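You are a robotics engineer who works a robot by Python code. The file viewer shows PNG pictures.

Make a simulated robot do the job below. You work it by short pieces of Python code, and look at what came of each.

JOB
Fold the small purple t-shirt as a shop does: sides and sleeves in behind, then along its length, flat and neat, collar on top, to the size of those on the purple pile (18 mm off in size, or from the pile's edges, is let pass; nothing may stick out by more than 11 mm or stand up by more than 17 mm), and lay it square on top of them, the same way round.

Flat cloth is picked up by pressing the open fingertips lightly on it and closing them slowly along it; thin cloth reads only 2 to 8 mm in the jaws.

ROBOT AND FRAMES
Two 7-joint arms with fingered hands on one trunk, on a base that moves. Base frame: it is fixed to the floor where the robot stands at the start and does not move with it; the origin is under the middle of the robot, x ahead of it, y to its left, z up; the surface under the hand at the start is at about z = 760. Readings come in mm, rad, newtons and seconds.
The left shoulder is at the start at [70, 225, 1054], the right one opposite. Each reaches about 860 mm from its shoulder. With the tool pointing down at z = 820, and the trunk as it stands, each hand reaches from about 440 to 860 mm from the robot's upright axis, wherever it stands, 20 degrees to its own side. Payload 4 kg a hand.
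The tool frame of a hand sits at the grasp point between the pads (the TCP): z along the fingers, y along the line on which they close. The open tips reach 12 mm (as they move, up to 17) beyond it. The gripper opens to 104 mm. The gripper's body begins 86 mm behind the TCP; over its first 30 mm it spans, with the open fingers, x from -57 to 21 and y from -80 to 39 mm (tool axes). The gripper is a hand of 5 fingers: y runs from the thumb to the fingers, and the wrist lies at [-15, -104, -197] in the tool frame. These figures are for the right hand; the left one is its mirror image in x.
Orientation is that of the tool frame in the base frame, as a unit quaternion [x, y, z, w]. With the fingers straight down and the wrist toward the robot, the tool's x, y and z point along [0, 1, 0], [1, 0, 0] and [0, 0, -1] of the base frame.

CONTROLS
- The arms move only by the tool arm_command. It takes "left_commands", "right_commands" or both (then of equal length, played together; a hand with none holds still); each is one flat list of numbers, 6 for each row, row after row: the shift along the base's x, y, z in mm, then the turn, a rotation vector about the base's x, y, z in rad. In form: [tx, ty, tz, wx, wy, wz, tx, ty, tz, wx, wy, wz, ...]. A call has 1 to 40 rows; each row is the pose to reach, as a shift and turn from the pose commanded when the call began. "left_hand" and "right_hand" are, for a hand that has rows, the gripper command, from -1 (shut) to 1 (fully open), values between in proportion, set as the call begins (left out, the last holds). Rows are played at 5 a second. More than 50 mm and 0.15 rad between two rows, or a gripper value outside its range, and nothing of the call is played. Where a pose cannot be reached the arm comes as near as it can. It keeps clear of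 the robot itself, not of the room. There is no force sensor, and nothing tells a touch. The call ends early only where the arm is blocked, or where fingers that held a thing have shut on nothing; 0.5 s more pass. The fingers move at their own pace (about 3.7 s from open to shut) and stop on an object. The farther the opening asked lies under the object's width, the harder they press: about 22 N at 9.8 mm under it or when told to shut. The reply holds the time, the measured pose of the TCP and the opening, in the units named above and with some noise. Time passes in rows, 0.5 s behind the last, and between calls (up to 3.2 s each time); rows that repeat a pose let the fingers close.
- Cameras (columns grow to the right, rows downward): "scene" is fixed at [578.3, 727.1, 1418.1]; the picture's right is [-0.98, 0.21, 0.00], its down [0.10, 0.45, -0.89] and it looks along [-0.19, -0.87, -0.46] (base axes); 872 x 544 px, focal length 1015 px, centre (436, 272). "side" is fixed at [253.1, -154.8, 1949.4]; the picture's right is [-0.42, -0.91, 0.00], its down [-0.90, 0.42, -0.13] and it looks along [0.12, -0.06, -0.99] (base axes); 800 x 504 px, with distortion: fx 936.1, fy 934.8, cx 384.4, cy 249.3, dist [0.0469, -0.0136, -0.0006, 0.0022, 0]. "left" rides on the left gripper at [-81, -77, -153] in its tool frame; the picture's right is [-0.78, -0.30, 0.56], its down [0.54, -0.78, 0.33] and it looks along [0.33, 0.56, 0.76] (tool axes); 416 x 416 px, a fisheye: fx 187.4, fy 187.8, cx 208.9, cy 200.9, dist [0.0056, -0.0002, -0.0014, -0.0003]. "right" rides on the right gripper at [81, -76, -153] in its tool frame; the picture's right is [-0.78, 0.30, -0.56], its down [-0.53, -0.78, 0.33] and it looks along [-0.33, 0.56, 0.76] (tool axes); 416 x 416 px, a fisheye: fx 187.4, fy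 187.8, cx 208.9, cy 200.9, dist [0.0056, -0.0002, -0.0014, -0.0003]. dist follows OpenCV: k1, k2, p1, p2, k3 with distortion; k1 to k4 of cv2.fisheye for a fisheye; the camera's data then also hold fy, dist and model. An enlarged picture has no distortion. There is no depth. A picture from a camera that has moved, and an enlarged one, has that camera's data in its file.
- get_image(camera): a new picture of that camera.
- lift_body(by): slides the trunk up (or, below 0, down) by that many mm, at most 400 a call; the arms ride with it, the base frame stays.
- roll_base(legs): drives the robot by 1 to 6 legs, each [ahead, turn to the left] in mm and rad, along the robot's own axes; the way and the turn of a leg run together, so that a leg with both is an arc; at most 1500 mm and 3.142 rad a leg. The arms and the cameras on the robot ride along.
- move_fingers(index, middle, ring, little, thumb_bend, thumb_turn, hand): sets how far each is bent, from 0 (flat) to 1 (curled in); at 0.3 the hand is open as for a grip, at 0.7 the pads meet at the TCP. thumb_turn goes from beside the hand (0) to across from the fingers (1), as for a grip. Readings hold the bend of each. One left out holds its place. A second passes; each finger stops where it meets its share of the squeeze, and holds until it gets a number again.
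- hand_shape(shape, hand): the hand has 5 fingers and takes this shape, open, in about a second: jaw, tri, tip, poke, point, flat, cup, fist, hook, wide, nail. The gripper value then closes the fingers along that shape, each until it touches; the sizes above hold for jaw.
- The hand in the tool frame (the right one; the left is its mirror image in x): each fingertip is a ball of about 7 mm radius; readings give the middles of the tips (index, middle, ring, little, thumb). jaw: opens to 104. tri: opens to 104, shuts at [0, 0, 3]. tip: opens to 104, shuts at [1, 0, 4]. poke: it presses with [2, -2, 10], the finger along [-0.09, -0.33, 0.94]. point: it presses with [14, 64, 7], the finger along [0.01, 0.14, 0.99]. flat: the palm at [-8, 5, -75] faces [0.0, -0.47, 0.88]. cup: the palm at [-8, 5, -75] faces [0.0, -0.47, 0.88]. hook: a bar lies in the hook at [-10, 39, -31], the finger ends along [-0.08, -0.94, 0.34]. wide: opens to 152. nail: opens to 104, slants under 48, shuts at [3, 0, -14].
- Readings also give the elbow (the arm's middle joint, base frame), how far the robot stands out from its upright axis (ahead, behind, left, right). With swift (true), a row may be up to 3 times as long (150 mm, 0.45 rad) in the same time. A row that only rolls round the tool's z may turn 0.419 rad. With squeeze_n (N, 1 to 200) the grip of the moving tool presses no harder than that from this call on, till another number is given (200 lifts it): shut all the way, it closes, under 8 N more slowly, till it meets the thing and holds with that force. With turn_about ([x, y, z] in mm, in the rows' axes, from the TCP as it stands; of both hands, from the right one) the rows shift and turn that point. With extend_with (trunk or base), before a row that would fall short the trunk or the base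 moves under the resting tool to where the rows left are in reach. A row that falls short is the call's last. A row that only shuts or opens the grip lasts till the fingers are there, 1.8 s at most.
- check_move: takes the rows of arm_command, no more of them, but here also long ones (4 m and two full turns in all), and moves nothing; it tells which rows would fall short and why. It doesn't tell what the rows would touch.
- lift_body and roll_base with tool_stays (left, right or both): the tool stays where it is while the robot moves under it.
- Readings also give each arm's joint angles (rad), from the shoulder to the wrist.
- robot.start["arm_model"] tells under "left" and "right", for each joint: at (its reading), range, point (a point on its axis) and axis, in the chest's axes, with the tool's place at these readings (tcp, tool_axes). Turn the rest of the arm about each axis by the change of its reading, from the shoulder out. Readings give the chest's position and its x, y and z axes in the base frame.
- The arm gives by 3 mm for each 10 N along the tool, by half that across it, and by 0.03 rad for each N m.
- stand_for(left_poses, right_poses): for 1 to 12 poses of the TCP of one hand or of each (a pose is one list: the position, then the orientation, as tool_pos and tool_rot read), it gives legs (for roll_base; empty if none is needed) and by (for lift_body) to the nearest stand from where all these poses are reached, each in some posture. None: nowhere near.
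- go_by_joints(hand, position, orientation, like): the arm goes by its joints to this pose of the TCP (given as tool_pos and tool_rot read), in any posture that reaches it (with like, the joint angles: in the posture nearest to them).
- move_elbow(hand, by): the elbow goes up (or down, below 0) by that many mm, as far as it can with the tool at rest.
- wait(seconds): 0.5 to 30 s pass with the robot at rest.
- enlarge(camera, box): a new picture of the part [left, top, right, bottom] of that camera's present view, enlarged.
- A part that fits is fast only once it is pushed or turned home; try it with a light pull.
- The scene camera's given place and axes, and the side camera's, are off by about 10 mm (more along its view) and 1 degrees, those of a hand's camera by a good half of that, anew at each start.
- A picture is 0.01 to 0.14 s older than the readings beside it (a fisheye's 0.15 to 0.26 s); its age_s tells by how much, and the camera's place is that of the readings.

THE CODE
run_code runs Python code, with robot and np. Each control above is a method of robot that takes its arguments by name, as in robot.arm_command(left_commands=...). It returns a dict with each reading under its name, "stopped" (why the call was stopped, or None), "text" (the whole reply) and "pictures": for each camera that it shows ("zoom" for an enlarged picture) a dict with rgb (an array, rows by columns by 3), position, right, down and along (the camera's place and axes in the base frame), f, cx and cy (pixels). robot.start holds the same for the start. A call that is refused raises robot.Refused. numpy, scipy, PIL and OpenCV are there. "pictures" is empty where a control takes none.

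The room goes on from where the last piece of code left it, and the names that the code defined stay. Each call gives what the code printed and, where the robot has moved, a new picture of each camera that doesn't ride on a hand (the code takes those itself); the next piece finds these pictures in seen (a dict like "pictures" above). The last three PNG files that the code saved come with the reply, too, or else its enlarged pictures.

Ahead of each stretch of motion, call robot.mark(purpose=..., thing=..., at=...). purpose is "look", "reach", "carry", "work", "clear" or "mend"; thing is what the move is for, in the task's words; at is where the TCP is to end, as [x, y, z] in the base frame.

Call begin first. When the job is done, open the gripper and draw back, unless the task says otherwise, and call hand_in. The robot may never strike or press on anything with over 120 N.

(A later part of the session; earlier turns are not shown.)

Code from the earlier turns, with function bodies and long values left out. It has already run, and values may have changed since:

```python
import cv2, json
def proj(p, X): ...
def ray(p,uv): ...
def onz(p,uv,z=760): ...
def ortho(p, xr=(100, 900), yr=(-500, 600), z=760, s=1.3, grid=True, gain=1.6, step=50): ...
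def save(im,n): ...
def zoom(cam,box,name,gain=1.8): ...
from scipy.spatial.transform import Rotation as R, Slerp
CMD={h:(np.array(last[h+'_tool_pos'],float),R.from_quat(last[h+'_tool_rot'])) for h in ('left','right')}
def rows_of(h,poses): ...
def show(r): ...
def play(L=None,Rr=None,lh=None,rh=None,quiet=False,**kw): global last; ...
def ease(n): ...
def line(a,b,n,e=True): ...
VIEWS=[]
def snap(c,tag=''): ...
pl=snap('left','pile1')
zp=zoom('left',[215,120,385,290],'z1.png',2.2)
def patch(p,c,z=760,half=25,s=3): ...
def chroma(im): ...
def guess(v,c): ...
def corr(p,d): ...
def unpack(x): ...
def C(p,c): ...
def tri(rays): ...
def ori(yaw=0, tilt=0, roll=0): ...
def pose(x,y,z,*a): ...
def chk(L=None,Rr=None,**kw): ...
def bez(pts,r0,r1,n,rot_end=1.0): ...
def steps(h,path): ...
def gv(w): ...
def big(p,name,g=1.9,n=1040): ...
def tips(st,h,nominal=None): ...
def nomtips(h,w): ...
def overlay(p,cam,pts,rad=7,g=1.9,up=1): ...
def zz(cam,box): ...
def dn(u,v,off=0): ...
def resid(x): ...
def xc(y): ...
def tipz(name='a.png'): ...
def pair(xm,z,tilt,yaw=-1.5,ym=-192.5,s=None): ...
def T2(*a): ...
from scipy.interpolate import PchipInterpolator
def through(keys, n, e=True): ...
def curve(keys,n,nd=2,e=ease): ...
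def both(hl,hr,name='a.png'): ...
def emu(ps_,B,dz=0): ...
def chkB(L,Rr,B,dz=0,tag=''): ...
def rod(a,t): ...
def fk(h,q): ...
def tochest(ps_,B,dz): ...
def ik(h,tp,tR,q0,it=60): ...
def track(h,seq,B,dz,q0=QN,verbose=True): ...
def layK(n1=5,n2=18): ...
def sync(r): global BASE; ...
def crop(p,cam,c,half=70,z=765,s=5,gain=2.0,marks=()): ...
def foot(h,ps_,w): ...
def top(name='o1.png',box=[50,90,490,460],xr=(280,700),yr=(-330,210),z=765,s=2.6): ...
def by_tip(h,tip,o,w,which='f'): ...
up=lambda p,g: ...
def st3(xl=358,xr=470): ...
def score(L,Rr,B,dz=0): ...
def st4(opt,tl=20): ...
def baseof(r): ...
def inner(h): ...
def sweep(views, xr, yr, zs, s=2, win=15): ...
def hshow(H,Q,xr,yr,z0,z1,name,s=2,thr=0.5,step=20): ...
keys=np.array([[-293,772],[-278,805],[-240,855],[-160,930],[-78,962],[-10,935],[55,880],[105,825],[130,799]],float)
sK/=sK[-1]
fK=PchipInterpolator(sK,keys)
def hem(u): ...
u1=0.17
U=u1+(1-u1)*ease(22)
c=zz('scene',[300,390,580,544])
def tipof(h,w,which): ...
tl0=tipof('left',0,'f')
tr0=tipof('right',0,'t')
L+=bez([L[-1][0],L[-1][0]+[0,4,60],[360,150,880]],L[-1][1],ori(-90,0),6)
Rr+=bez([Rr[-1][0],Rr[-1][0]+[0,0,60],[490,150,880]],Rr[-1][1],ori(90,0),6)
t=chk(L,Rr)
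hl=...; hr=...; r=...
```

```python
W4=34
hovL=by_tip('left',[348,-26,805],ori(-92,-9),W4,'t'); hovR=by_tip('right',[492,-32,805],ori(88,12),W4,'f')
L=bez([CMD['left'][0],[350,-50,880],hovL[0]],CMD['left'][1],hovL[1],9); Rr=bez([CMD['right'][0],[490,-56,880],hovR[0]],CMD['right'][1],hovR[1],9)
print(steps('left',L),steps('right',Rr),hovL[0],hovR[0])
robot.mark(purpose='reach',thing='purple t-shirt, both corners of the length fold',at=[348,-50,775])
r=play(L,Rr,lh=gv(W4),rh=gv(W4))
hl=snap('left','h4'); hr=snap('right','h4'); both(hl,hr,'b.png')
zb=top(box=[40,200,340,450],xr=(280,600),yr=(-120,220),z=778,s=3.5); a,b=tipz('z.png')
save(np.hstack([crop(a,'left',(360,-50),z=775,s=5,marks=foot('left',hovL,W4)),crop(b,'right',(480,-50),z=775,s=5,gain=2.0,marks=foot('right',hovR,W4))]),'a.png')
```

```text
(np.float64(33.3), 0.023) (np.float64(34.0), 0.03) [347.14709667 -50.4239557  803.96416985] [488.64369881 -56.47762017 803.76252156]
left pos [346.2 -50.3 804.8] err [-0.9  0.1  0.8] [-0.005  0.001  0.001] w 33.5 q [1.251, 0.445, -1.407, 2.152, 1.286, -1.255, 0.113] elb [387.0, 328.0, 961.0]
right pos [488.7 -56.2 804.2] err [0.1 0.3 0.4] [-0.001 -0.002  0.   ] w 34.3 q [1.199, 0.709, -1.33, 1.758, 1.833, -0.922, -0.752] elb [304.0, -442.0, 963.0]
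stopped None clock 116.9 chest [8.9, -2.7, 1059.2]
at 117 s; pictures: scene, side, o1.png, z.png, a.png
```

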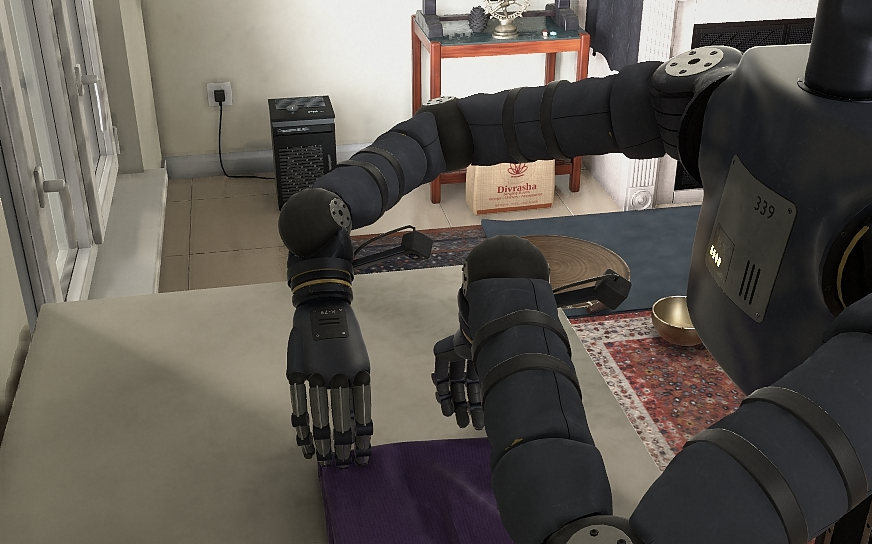

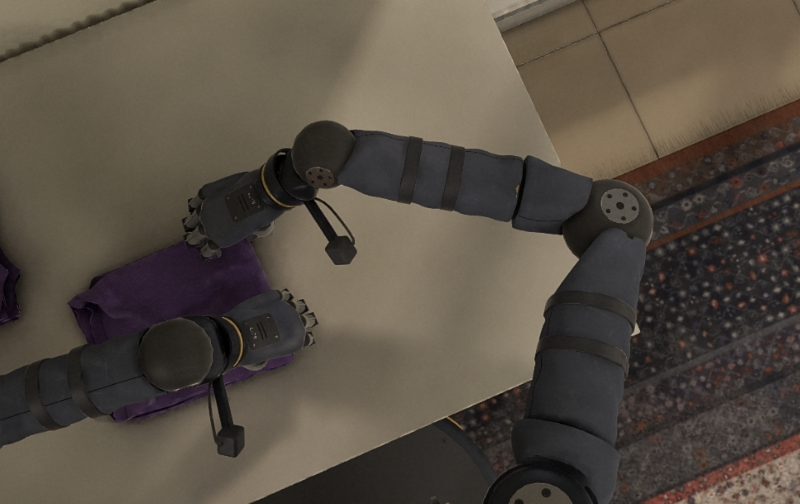

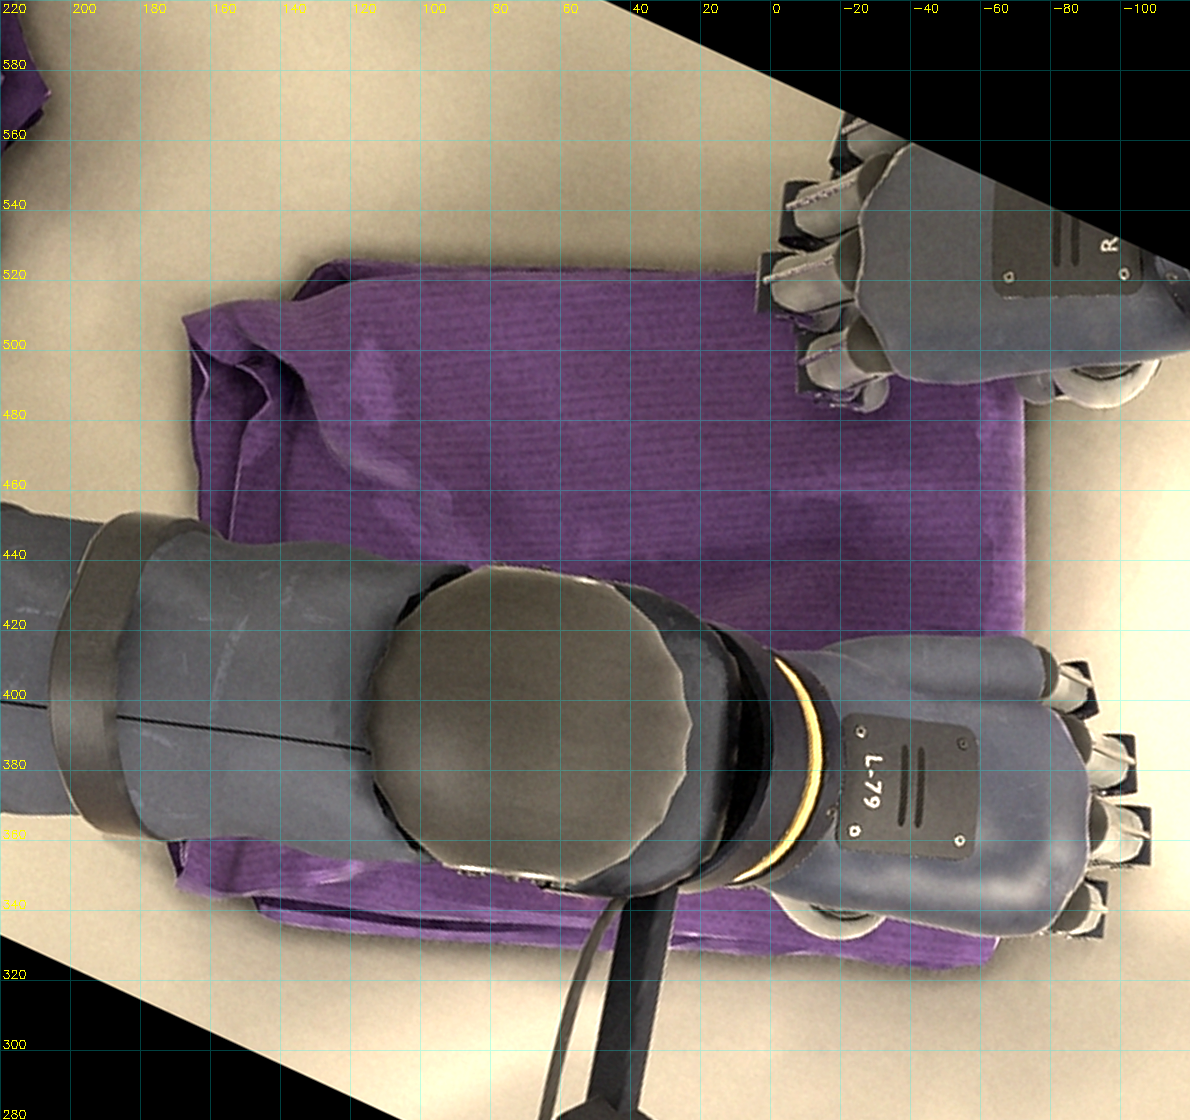

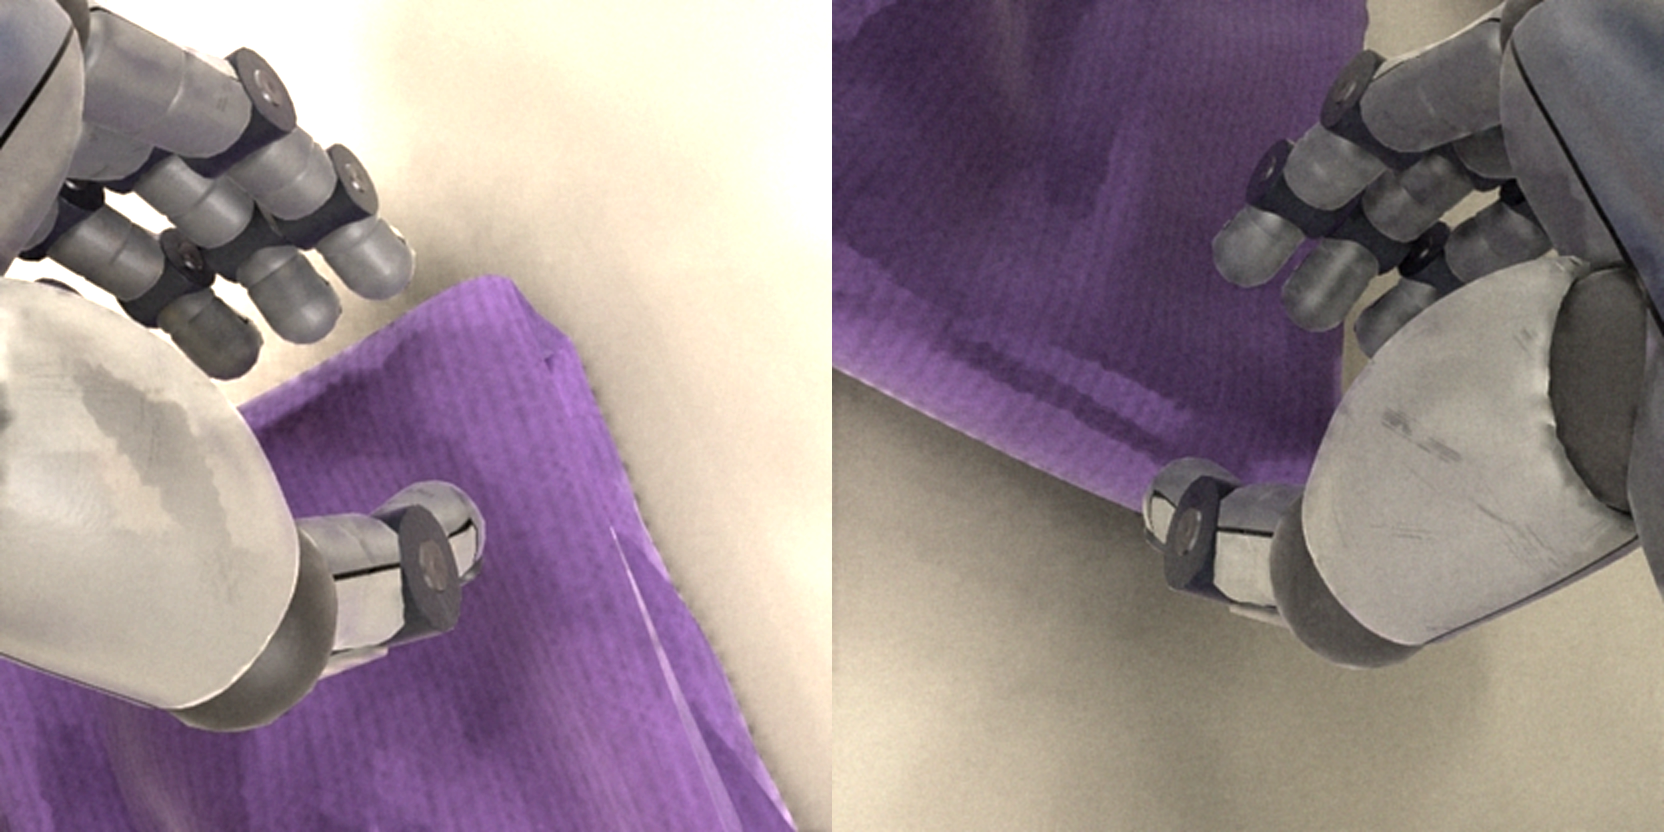

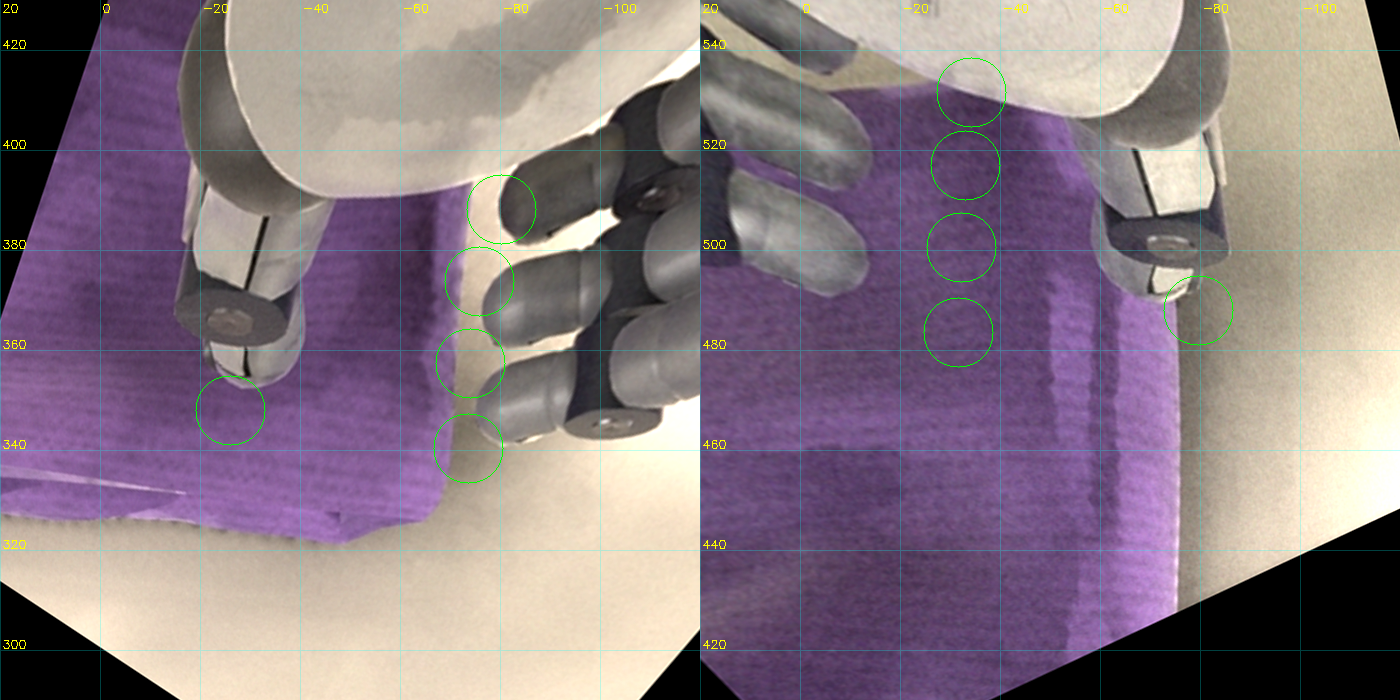

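```python
iL=[348,-29,775]; iR=[493,-35,775]
pL=by_tip('left',iL,ori(-92,-9),W4,'t'); pR=by_tip('right',iR,ori(88,12),W4,'f')
r=play(line(CMD['left'],pL,5),line(CMD['right'],pR,5)); print(pL[0],pR[0])
for h in('left','right'): print(np.round(tips(r,h),1).tolist())
tipz('a.png');
```

```text
left pos [345.8 -53.4 775.9] err [-1.3  0.   1.9] [-0.005 -0.001  0.001] w 34.3 q [1.199, 0.442, -1.45, 2.128, 1.215, -1.216, 0.093] elb [382.0, 327.0, 945.0]
right pos [489.7 -59.1 776.8] err [0.1 0.4 3. ] [-0.001 -0.004 -0.002] w 35.1 q [1.143, 0.702, -1.337, 1.726, 1.819, -0.897, -0.808] elb [300.0, -441.0, 949.0]
stopped None clock 118.4 chest [8.0, -2.7, 1059.4]
[347.14709667 -53.4239557  773.96416985] [489.64369881 -59.47762017 773.76252156]
[[338.9, -76.0, 768.8], [356.6, -77.1, 768.1], [372.9, -78.1, 771.9], [388.0, -81.6, 783.9], [347.1, -28.5, 777.4]]
[[484.8, -34.6, 778.2], [501.5, -35.4, 777.8], [518.1, -36.5, 781.9], [533.4, -37.2, 794.3], [489.3, -83.2, 769.3]]
at 118 s; pictures: scene, side, a.png
```

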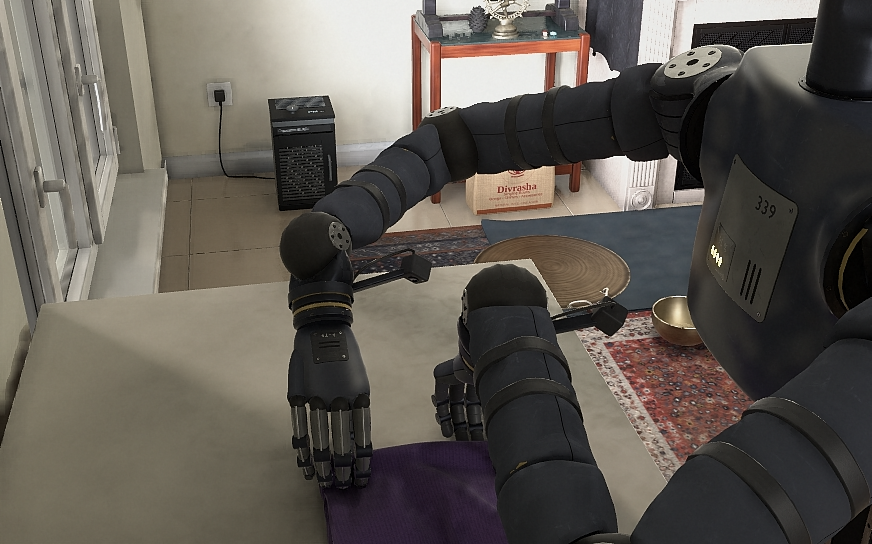

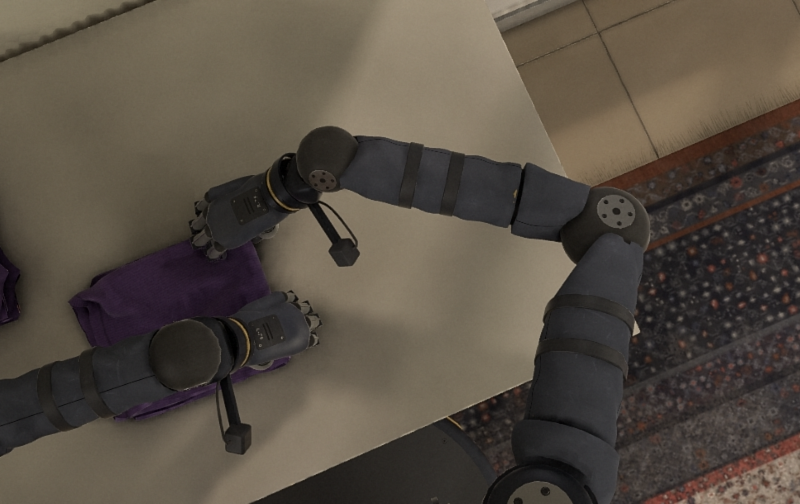

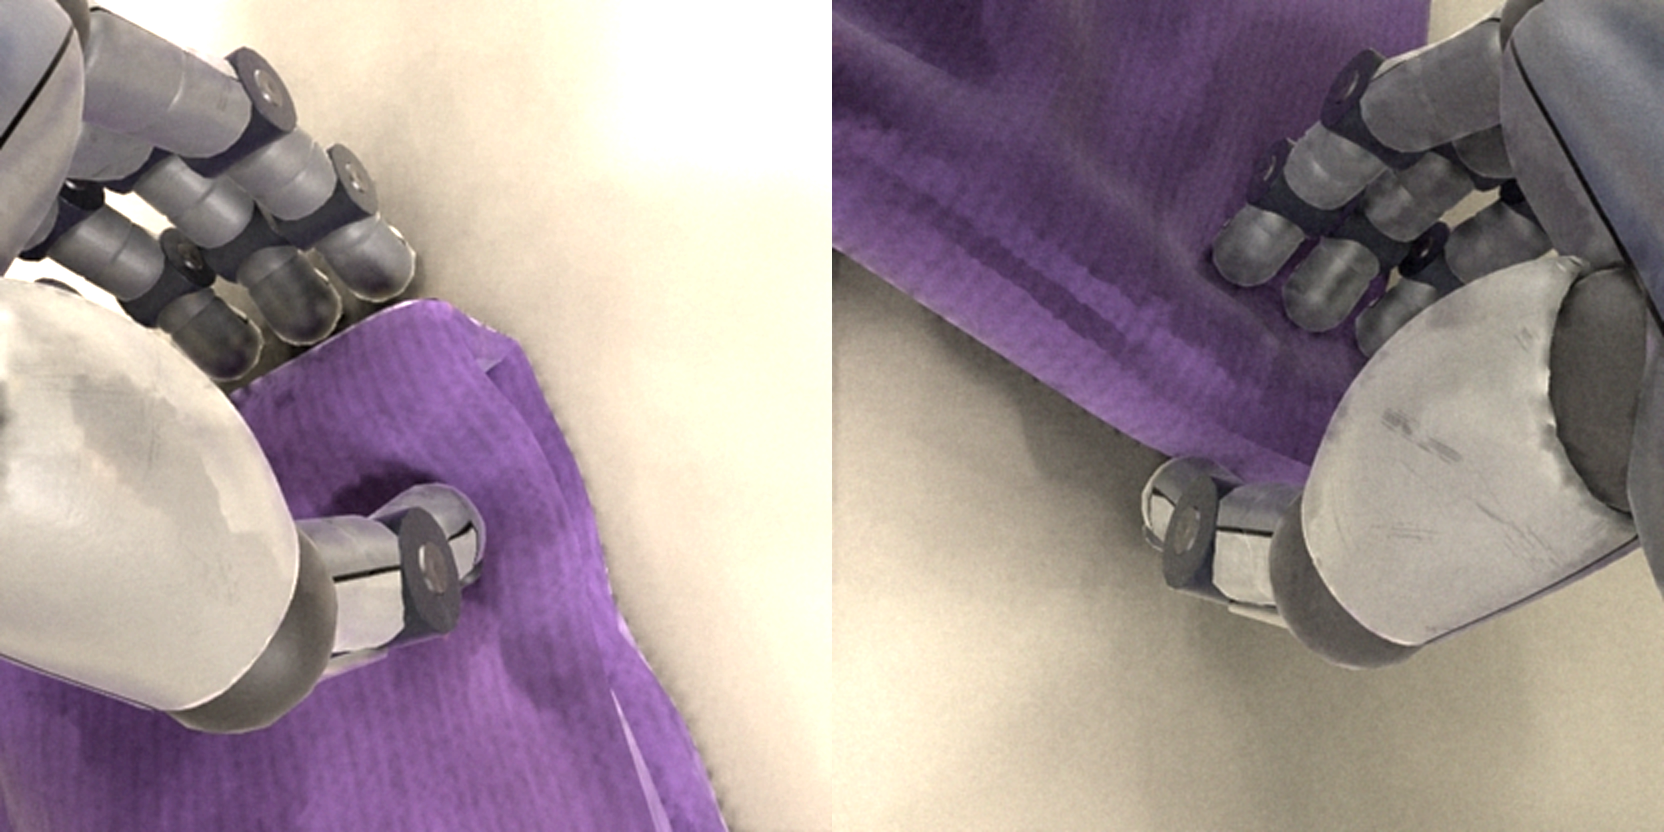

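```python
L=[];Rr=[]
for i in range(1,9):
    w=max(4,W4-5.6*i); u=min(1,i/6)
    L.append(by_tip('left',[iL[0],iL[1],775-2*u],ori(-92,-9-6*u),w,'t')); Rr.append(by_tip('right',[iR[0],iR[1],775-2*u],ori(88,12+7*u),w,'f'))
r=play(L,Rr,lh=-1,rh=-1)
for h in('left','right'): print(np.round(tips(r,h),1).tolist())
tipz('a.png'); hl=snap('left','g4'); hr=snap('right','g4'); both(hl,hr,'b.png')
zb=top(box=[40,200,340,450],xr=(280,600),yr=(-120,220),z=778,s=3.5)
```

```text
left pos [345.9 -38.5 775.6] err [-1.8  0.2  2.3] [-0.005 -0.003 -0.002] w 0.0 q [1.239, 0.417, -1.473, 2.117, 1.246, -1.307, 0.113] elb [389.0, 320.0, 955.0]
right pos [489.8 -44.  778.5] err [-0.4  1.   4.8] [ 0.006 -0.004 -0.   ] w 0.0 q [1.059, 0.698, -1.272, 1.705, 1.908, -0.843, -0.922] elb [292.0, -439.0, 930.0]
stopped None clock 120.5 chest [7.7, -2.5, 1059.2]
[[339.8, -40.5, 770.7], [357.2, -41.3, 770.1], [373.5, -40.1, 774.9], [388.3, -45.0, 786.7], [349.2, -23.2, 775.6]]
[[483.8, -37.5, 775.8], [501.6, -38.1, 776.3], [517.7, -44.6, 778.2], [532.9, -48.8, 790.0], [487.9, -57.2, 770.3]]
at 121 s; pictures: scene, side, a.png, b.png, o1.png
```

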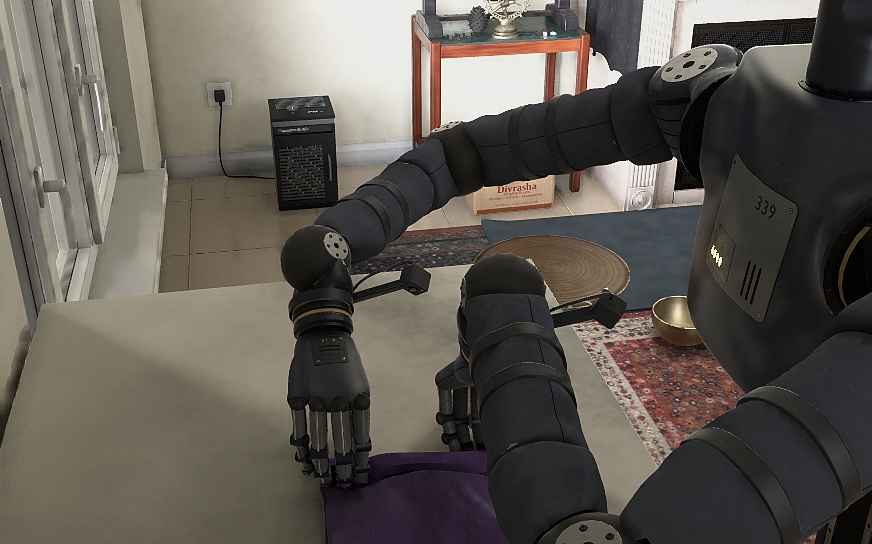

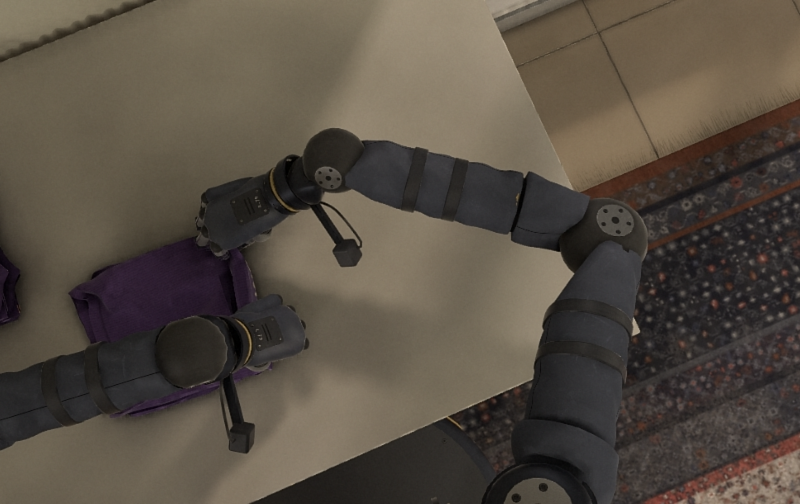

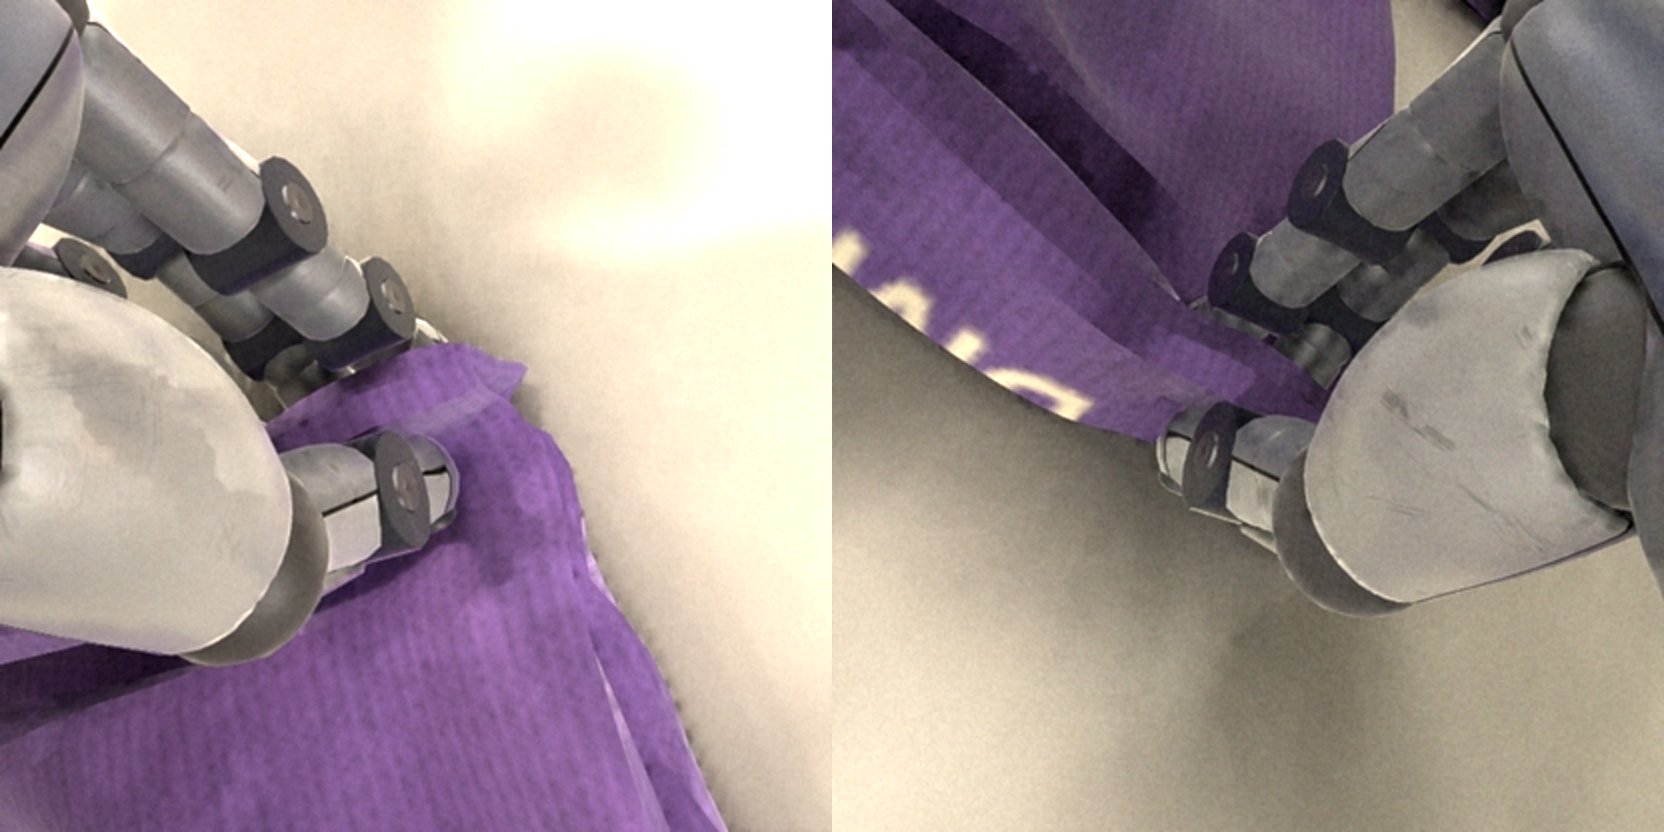

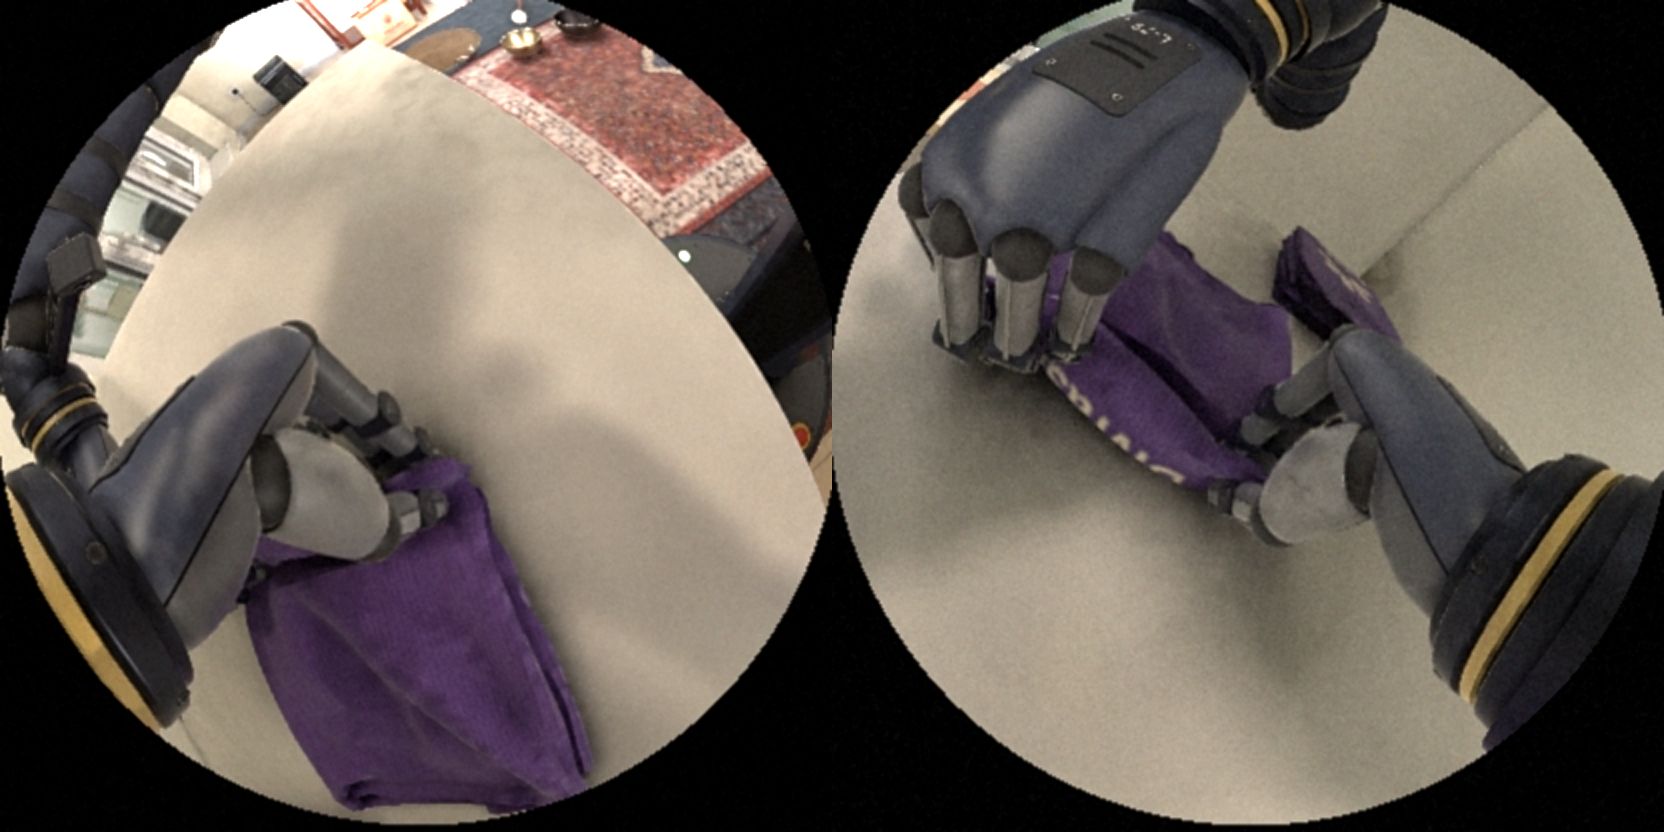

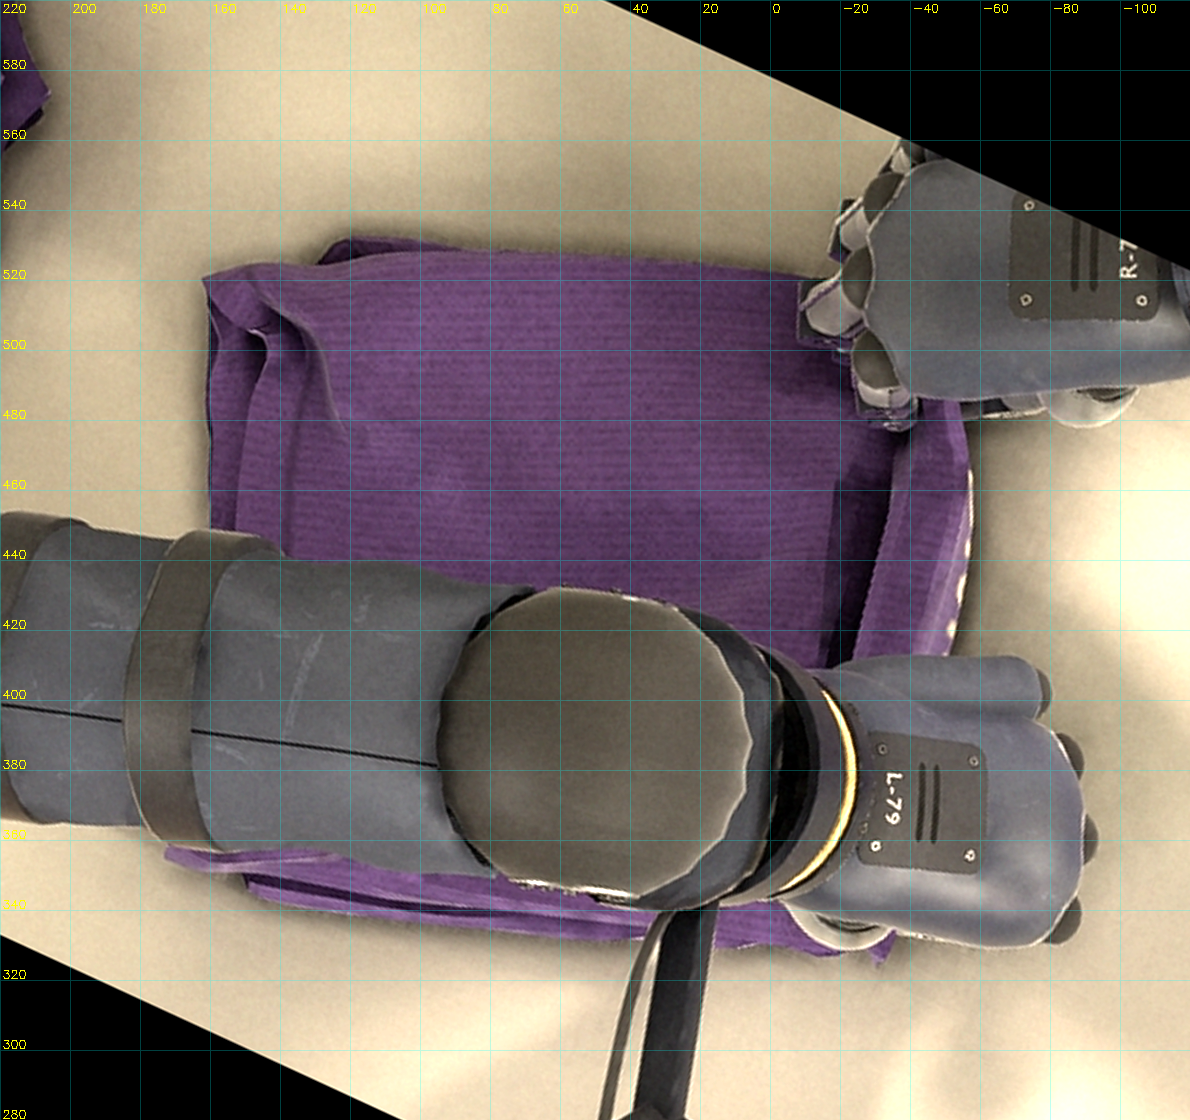

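```python
import inspect
hl=snap('left'); hr=snap('right'); both(hl,hr,'a.png')
sc=snap('scene'); sd=snap('side')
save(np.clip(sc['rgb']*1.4,0,255).astype(np.uint8),'b.png')
save(np.clip(sd['rgb']*1.4,0,255).astype(np.uint8),'c.png')
```

```text
at 121 s; pictures: a.png, b.png, c.png
```

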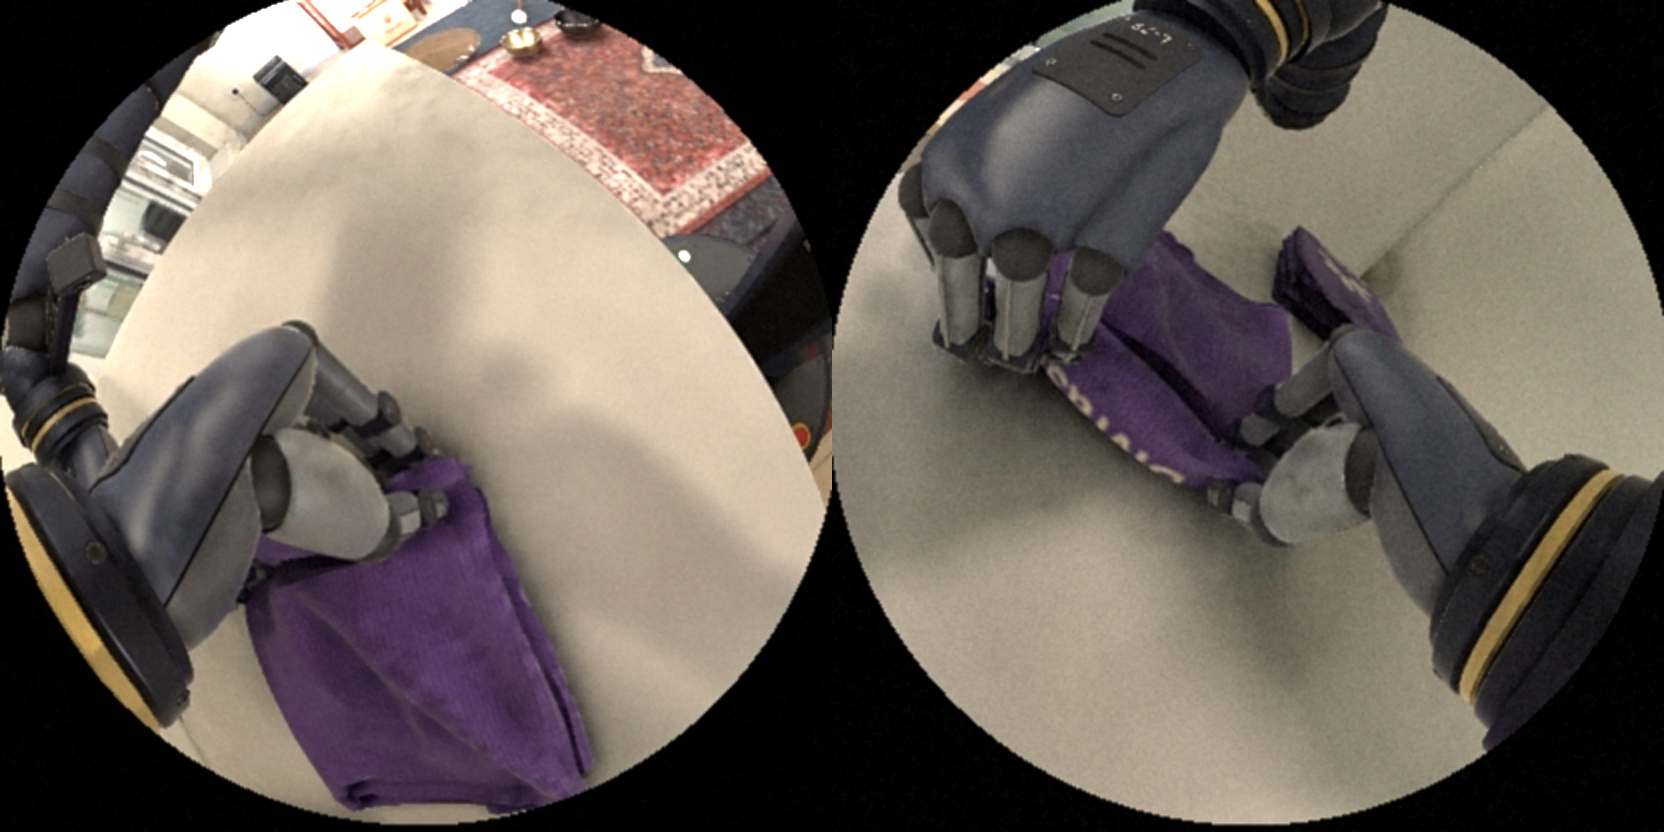

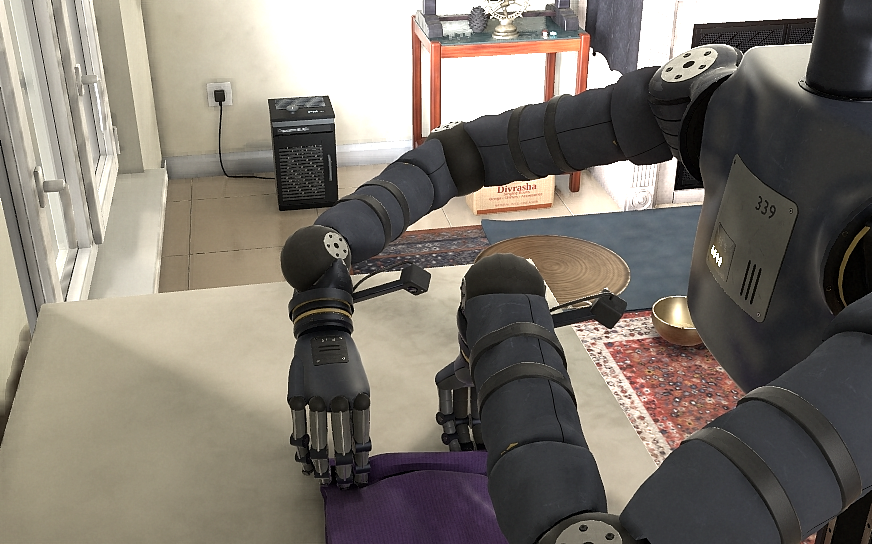

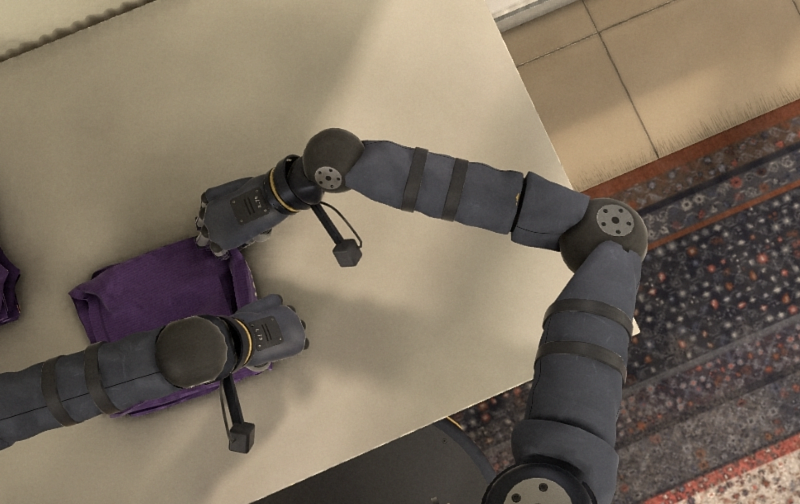

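```python
OL=np.array([0,-5.7,4.]); OR=np.array([0,-5.,4.])
def pair(cx,cy,cz,tau,psi=0,span=144,dz=0,tl=None,yawoff=0,roll=0):
    # tau>0: fingers point to +y ; psi: yaw of clamp line ; dz: far clamp higher by dz
    u=np.array([np.cos(np.radians(psi)),np.sin(np.radians(psi)),0])*span/2+[0,0,dz/2]
    c=np.array([cx,cy,cz],float)
    Rr_=R.from_euler('z',psi,degrees=True)*R.from_euler('y',-roll,degrees=True)*R.from_euler('z',-psi,degrees=True)
    rl=Rr_*ori(-90+psi+yawoff,-(tau if tl is None else tl)); rr=Rr_*ori(90+psi+yawoff,tau)
    return (c-u-rl.apply(OL),rl),(c+u-rr.apply(OR),rr)
cl=CMD['left'][0]+CMD['left'][1].apply(OL); cr=CMD['right'][0]+CMD['right'][1].apply(OR)
print(cl,cr,(cl+cr)/2,np.linalg.norm(cr-cl),np.degrees(np.arctan2(*(cr-cl)[[1,0]])))
def lay(cx=615):
    K=[(cx,200,1065,0),(cx,260,1010,-8),(cx,340,935,-16),(cx,445,838,-22),(cx,445,838,-35),(cx,480,870,-10)]
    P=[pair(*k) for k in K]; return [p[0] for p in P],[p[1] for p in P]
L,Rr=lay()
for B in [(70,180,25),(70,120,35),(70,90,35),(70,60,40),(80,70,45),(70,60,30),(90,60,30),(90,100,30),(70,120,25),(50,100,40),(50,150,30),(90,40,35),(90,30,40)]:
    Bq=(B[0],B[1],np.radians(B[2]))
    print(B,[ (dz,score(L,Rr,Bq,dz)) for dz in (0,100)])
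```

```text
[347.88948201 -32.16482102 770.90914045] [490.030786   -48.39289333 768.24982353] [418.96013401 -40.27885718 769.57948199] 143.08938673257876 -6.51317747770327
(70, 180, 25) [(0, ((np.float64(0.0), np.float64(0.29), np.float64(-0.11), np.float64(1.02)), (np.float64(35.6), np.float64(0.25), np.float64(-0.15), np.float64(0.41)))), (100, ((np.float64(0.0), np.float64(0.34), np.float64(-0.06), np.float64(0.79)), (np.float64(44.8), np.float64(0.11), np.float64(-0.22), np.float64(0.15))))]
(70, 120, 35) [(0, ((np.float64(5.5), np.float64(0.12), np.float64(-0.24), np.float64(0.31)), (np.float64(37.6), np.float64(0.36), np.float64(-0.04), np.float64(0.4)))), (100, ((np.float64(32.3), np.float64(0.15), np.float64(-0.18), np.float64(0.19)), (np.float64(48.1), np.float64(0.13), np.float64(-0.1), np.float64(0.16))))]
(70, 90, 35) [(0, ((np.float64(21.9), np.float64(0.09), np.float64(-0.19), np.float64(0.33)), (np.float64(57.4), np.float64(0.3), np.float64(-0.1), np.float64(0.33)))), (100, ((np.float64(48.3), np.float64(0.0), np.float64(-0.12), np.float64(0.03)), (np.float64(68.6), np.float64(0.0), np.float64(-0.24), np.float64(0.03))))]
(70, 60, 40) [(0, ((np.float64(57.4), np.float64(0.0), np.float64(-0.29), np.float64(0.06)), (np.float64(57.4), np.float64(0.0), np.float64(-0.18), np.float64(0.03)))), (100, ((np.float64(80.5), np.float64(0.01), np.float64(-0.21), np.float64(0.04)), (np.float64(71.7), np.float64(0.0), np.float64(-0.18), np.float64(0.03))))]
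(80, 70, 45) [(0, ((np.float64(64.5), np.float64(0.0), np.float64(-0.4), np.float64(0.03)), (np.float64(23.2), np.float64(0.0), np.float64(-0.1), np.float64(0.03)))), (100, ((np.float64(87.4), np.float64(0.0), np.float64(-0.32), np.float64(0.03)), (np.float64(1698.4), np.float64(0.0), np.float64(-0.4), np.float64(0.03))))]
(70, 60, 30) [(0, ((np.float64(578.1), np.float64(0.0), np.float64(-0.4), np.float64(0.03)), (np.float64(101.2), np.float64(0.05), np.float64(-0.34), np.float64(0.08)))), (100, ((np.float64(603.0), np.float64(0.0), np.float64(-0.4), np.float64(0.03)), (np.float64(118.6), np.float64(0.19), np.float64(-0.21), np.float64(0.33))))]
(90, 60, 30) [(0, ((np.float64(0.0), np.float64(0.05), np.float64(0.05), np.float64(0.34)), (np.float64(91.0), np.float64(0.17), np.float64(-0.24), np.float64(0.33)))), (100, ((np.float64(29.5), np.float64(0.12), np.float64(0.11), np.float64(0.4)), (np.float64(105.6), np.float64(0.17), np.float64(-0.23), np.float64(0.33))))]
(90, 100, 30) [(0, ((np.float64(0.0), np.float64(0.21), np.float64(-0.02), np.float64(0.68)), (np.float64(54.6), np.float64(0.0), np.float64(-0.35), np.float64(0.03)))), (100, ((np.float64(2.0), np.float64(0.12), np.float64(0.04), np.float64(0.22)), (np.float64(68.8), np.float64(0.0), np.float64(-0.34), np.float64(0.03))))]
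(70, 120, 25) [(0, ((np.float64(0.0), np.float64(0.28), np.float64(0.01), np.float64(0.8)), (np.float64(77.5), np.float64(0.16), np.float64(-0.25), np.float64(0.33)))), (100, ((np.float64(0.0), np.float64(0.23), np.float64(0.07), np.float64(0.48)), (np.float64(91.1), np.float64(0.16), np.float64(-0.24), np.float64(0.33))))]
(50, 100, 40) [(0, ((np.float64(60.9), np.float64(0.0), np.float64(-0.4), np.float64(0.03)), (np.float64(41.4), np.float64(0.0), np.float64(-0.13), np.float64(0.03)))), (100, ((np.float64(76.7), np.float64(0.0), np.float64(-0.35), np.float64(0.03)), (np.float64(1250.5), np.float64(0.0), np.float64(-0.28), np.float64(0.03))))]
(50, 150, 30) [(0, ((np.float64(0.0), np.float64(0.16), np.float64(-0.24), np.float64(0.53)), (np.float64(51.7), np.float64(0.07), np.float64(-0.16), np.float64(0.1)))), (100, ((np.float64(521.6), np.float64(0.0), np.float64(-0.4), np.float64(0.03)), (np.float64(57.1), np.float64(0.0), np.float64(-0.25), np.float64(0.03))))]
(90, 40, 35) [(0, ((np.float64(38.1), np.float64(0.06), np.float64(-0.04), np.float64(0.1)), (np.float64(86.3), np.float64(0.23), np.float64(-0.17), np.float64(0.33)))), (100, ((np.float64(59.1), np.float64(0.08), np.float64(0.02), np.float64(0.35)), (np.float64(100.8), np.float64(0.25), np.float64(-0.15), np.float64(0.35))))]
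(90, 30, 40) [(0, ((np.float64(66.2), np.float64(0.08), np.float64(-0.17), np.float64(0.33)), (np.float64(76.4), np.float64(0.34), np.float64(-0.06), np.float64(0.39)))), (100, ((np.float64(85.2), np.float64(0.08), np.float64(-0.09), np.float64(0.33)), (np.float64(84.5), np.float64(0.0), np.float64(-0.23), np.float64(0.03))))]
at 121 s; pictures: none, as the robot has not moved
```

```python
save(np.clip(cv2.resize(pl['rgb'],None,fx=3,fy=3,interpolation=cv2.INTER_CUBIC)*1.6,0,255).astype(np.uint8),'a.png')
save(ortho(C(zp,'left'),xr=(470,770),yr=(170,500),z=815,s=3.2,gain=2.0,step=20),'b.png')
for B in [(70,180,25),(70,250,15),(70,250,20),(70,300,10),(70,220,22),(90,200,22),(70,330,5)]:
    Bq=(B[0],B[1],np.radians(B[2]))
    oL=track('left',L,Bq,0,verbose=False); oR=track('right',Rr,Bq,0,verbose=False)
    print(B,'L',[(round(float(e)),round(float(m),2)) for _,e,m,_ in oL],'R',[(round(float(e)),round(float(m),2)) for _,e,m,_ in oR])
print(len(VIEWS),[(i,v['cam'],v['tag']) for i,v in enumerate(VIEWS)][:20])
```

```text
(70, 180, 25) L [(0, 0.29), (0, 0.5), (0, 0.6), (0, 0.49), (0, 0.4), (0, 0.47)] R [(0, 0.51), (0, 0.57), (0, 0.61), (0, 0.31), (36, 0.25), (0, 0.38)]
(70, 250, 15) L [(0, 0.36), (0, 0.59), (0, 0.73), (0, 0.64), (0, 0.58), (0, 0.58)] R [(0, 0.46), (0, 0.54), (0, 0.59), (0, 0.25), (33, 0.0), (447, 0.0)]
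(70, 250, 20) L [(0, 0.24), (0, 0.48), (0, 0.7), (0, 0.62), (0, 0.55), (0, 0.57)] R [(0, 0.46), (0, 0.54), (0, 0.6), (0, 0.47), (7, 0.0), (753, 0.0)]
(70, 300, 10) L [(0, 0.34), (0, 0.6), (0, 0.81), (0, 0.75), (0, 0.68), (0, 0.64)] R [(0, 0.42), (0, 0.51), (0, 0.57), (0, 0.29), (44, 0.0), (555, 0.0)]
(70, 220, 22) L [(0, 0.27), (0, 0.49), (0, 0.66), (0, 0.56), (0, 0.49), (0, 0.53)] R [(0, 0.48), (0, 0.56), (0, 0.6), (0, 0.41), (14, 0.0), (725, 0.0)]
(90, 200, 22) L [(0, 0.36), (0, 0.57), (0, 0.65), (0, 0.56), (0, 0.48), (0, 0.52)] R [(0, 0.51), (0, 0.58), (0, 0.62), (0, 0.38), (13, 0.02), (677, 0.0)]
(70, 330, 5) L [(0, 0.38), (0, 0.64), (0, 0.78), (0, 0.79), (0, 0.77), (0, 0.68)] R [(0, 0.38), (0, 0.48), (0, 0.56), (0, 0.22), (85, 0.0), (441, 0.0)]
59 [(0, 'scene', 'start'), (1, 'side', 'start'), (2, 'left', 'start'), (3, 'right', 'start'), (4, 'left', 'pile1'), (5, 'side', 'pile1'), (6, 'scene', 'pile1'), (7, 'left', 'pile1z'), (8, 'side', 'pile1z'), (9, 'left', 'hov1'), (10, 'right', 'hov1'), (11, 'side', 'hov1'), (12, 'scene', 'hov1'), (13, 'left', 'hang1'), (14, 'right', 'hang1'), (15, 'side', 'hang1'), (16, 'scene', 'hang1'), (17, 'left', 'lay1'), (18, 'right', 'lay1'), (19, 'left', 'lay2')]
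at 121 s; pictures: a.png, b.png
```

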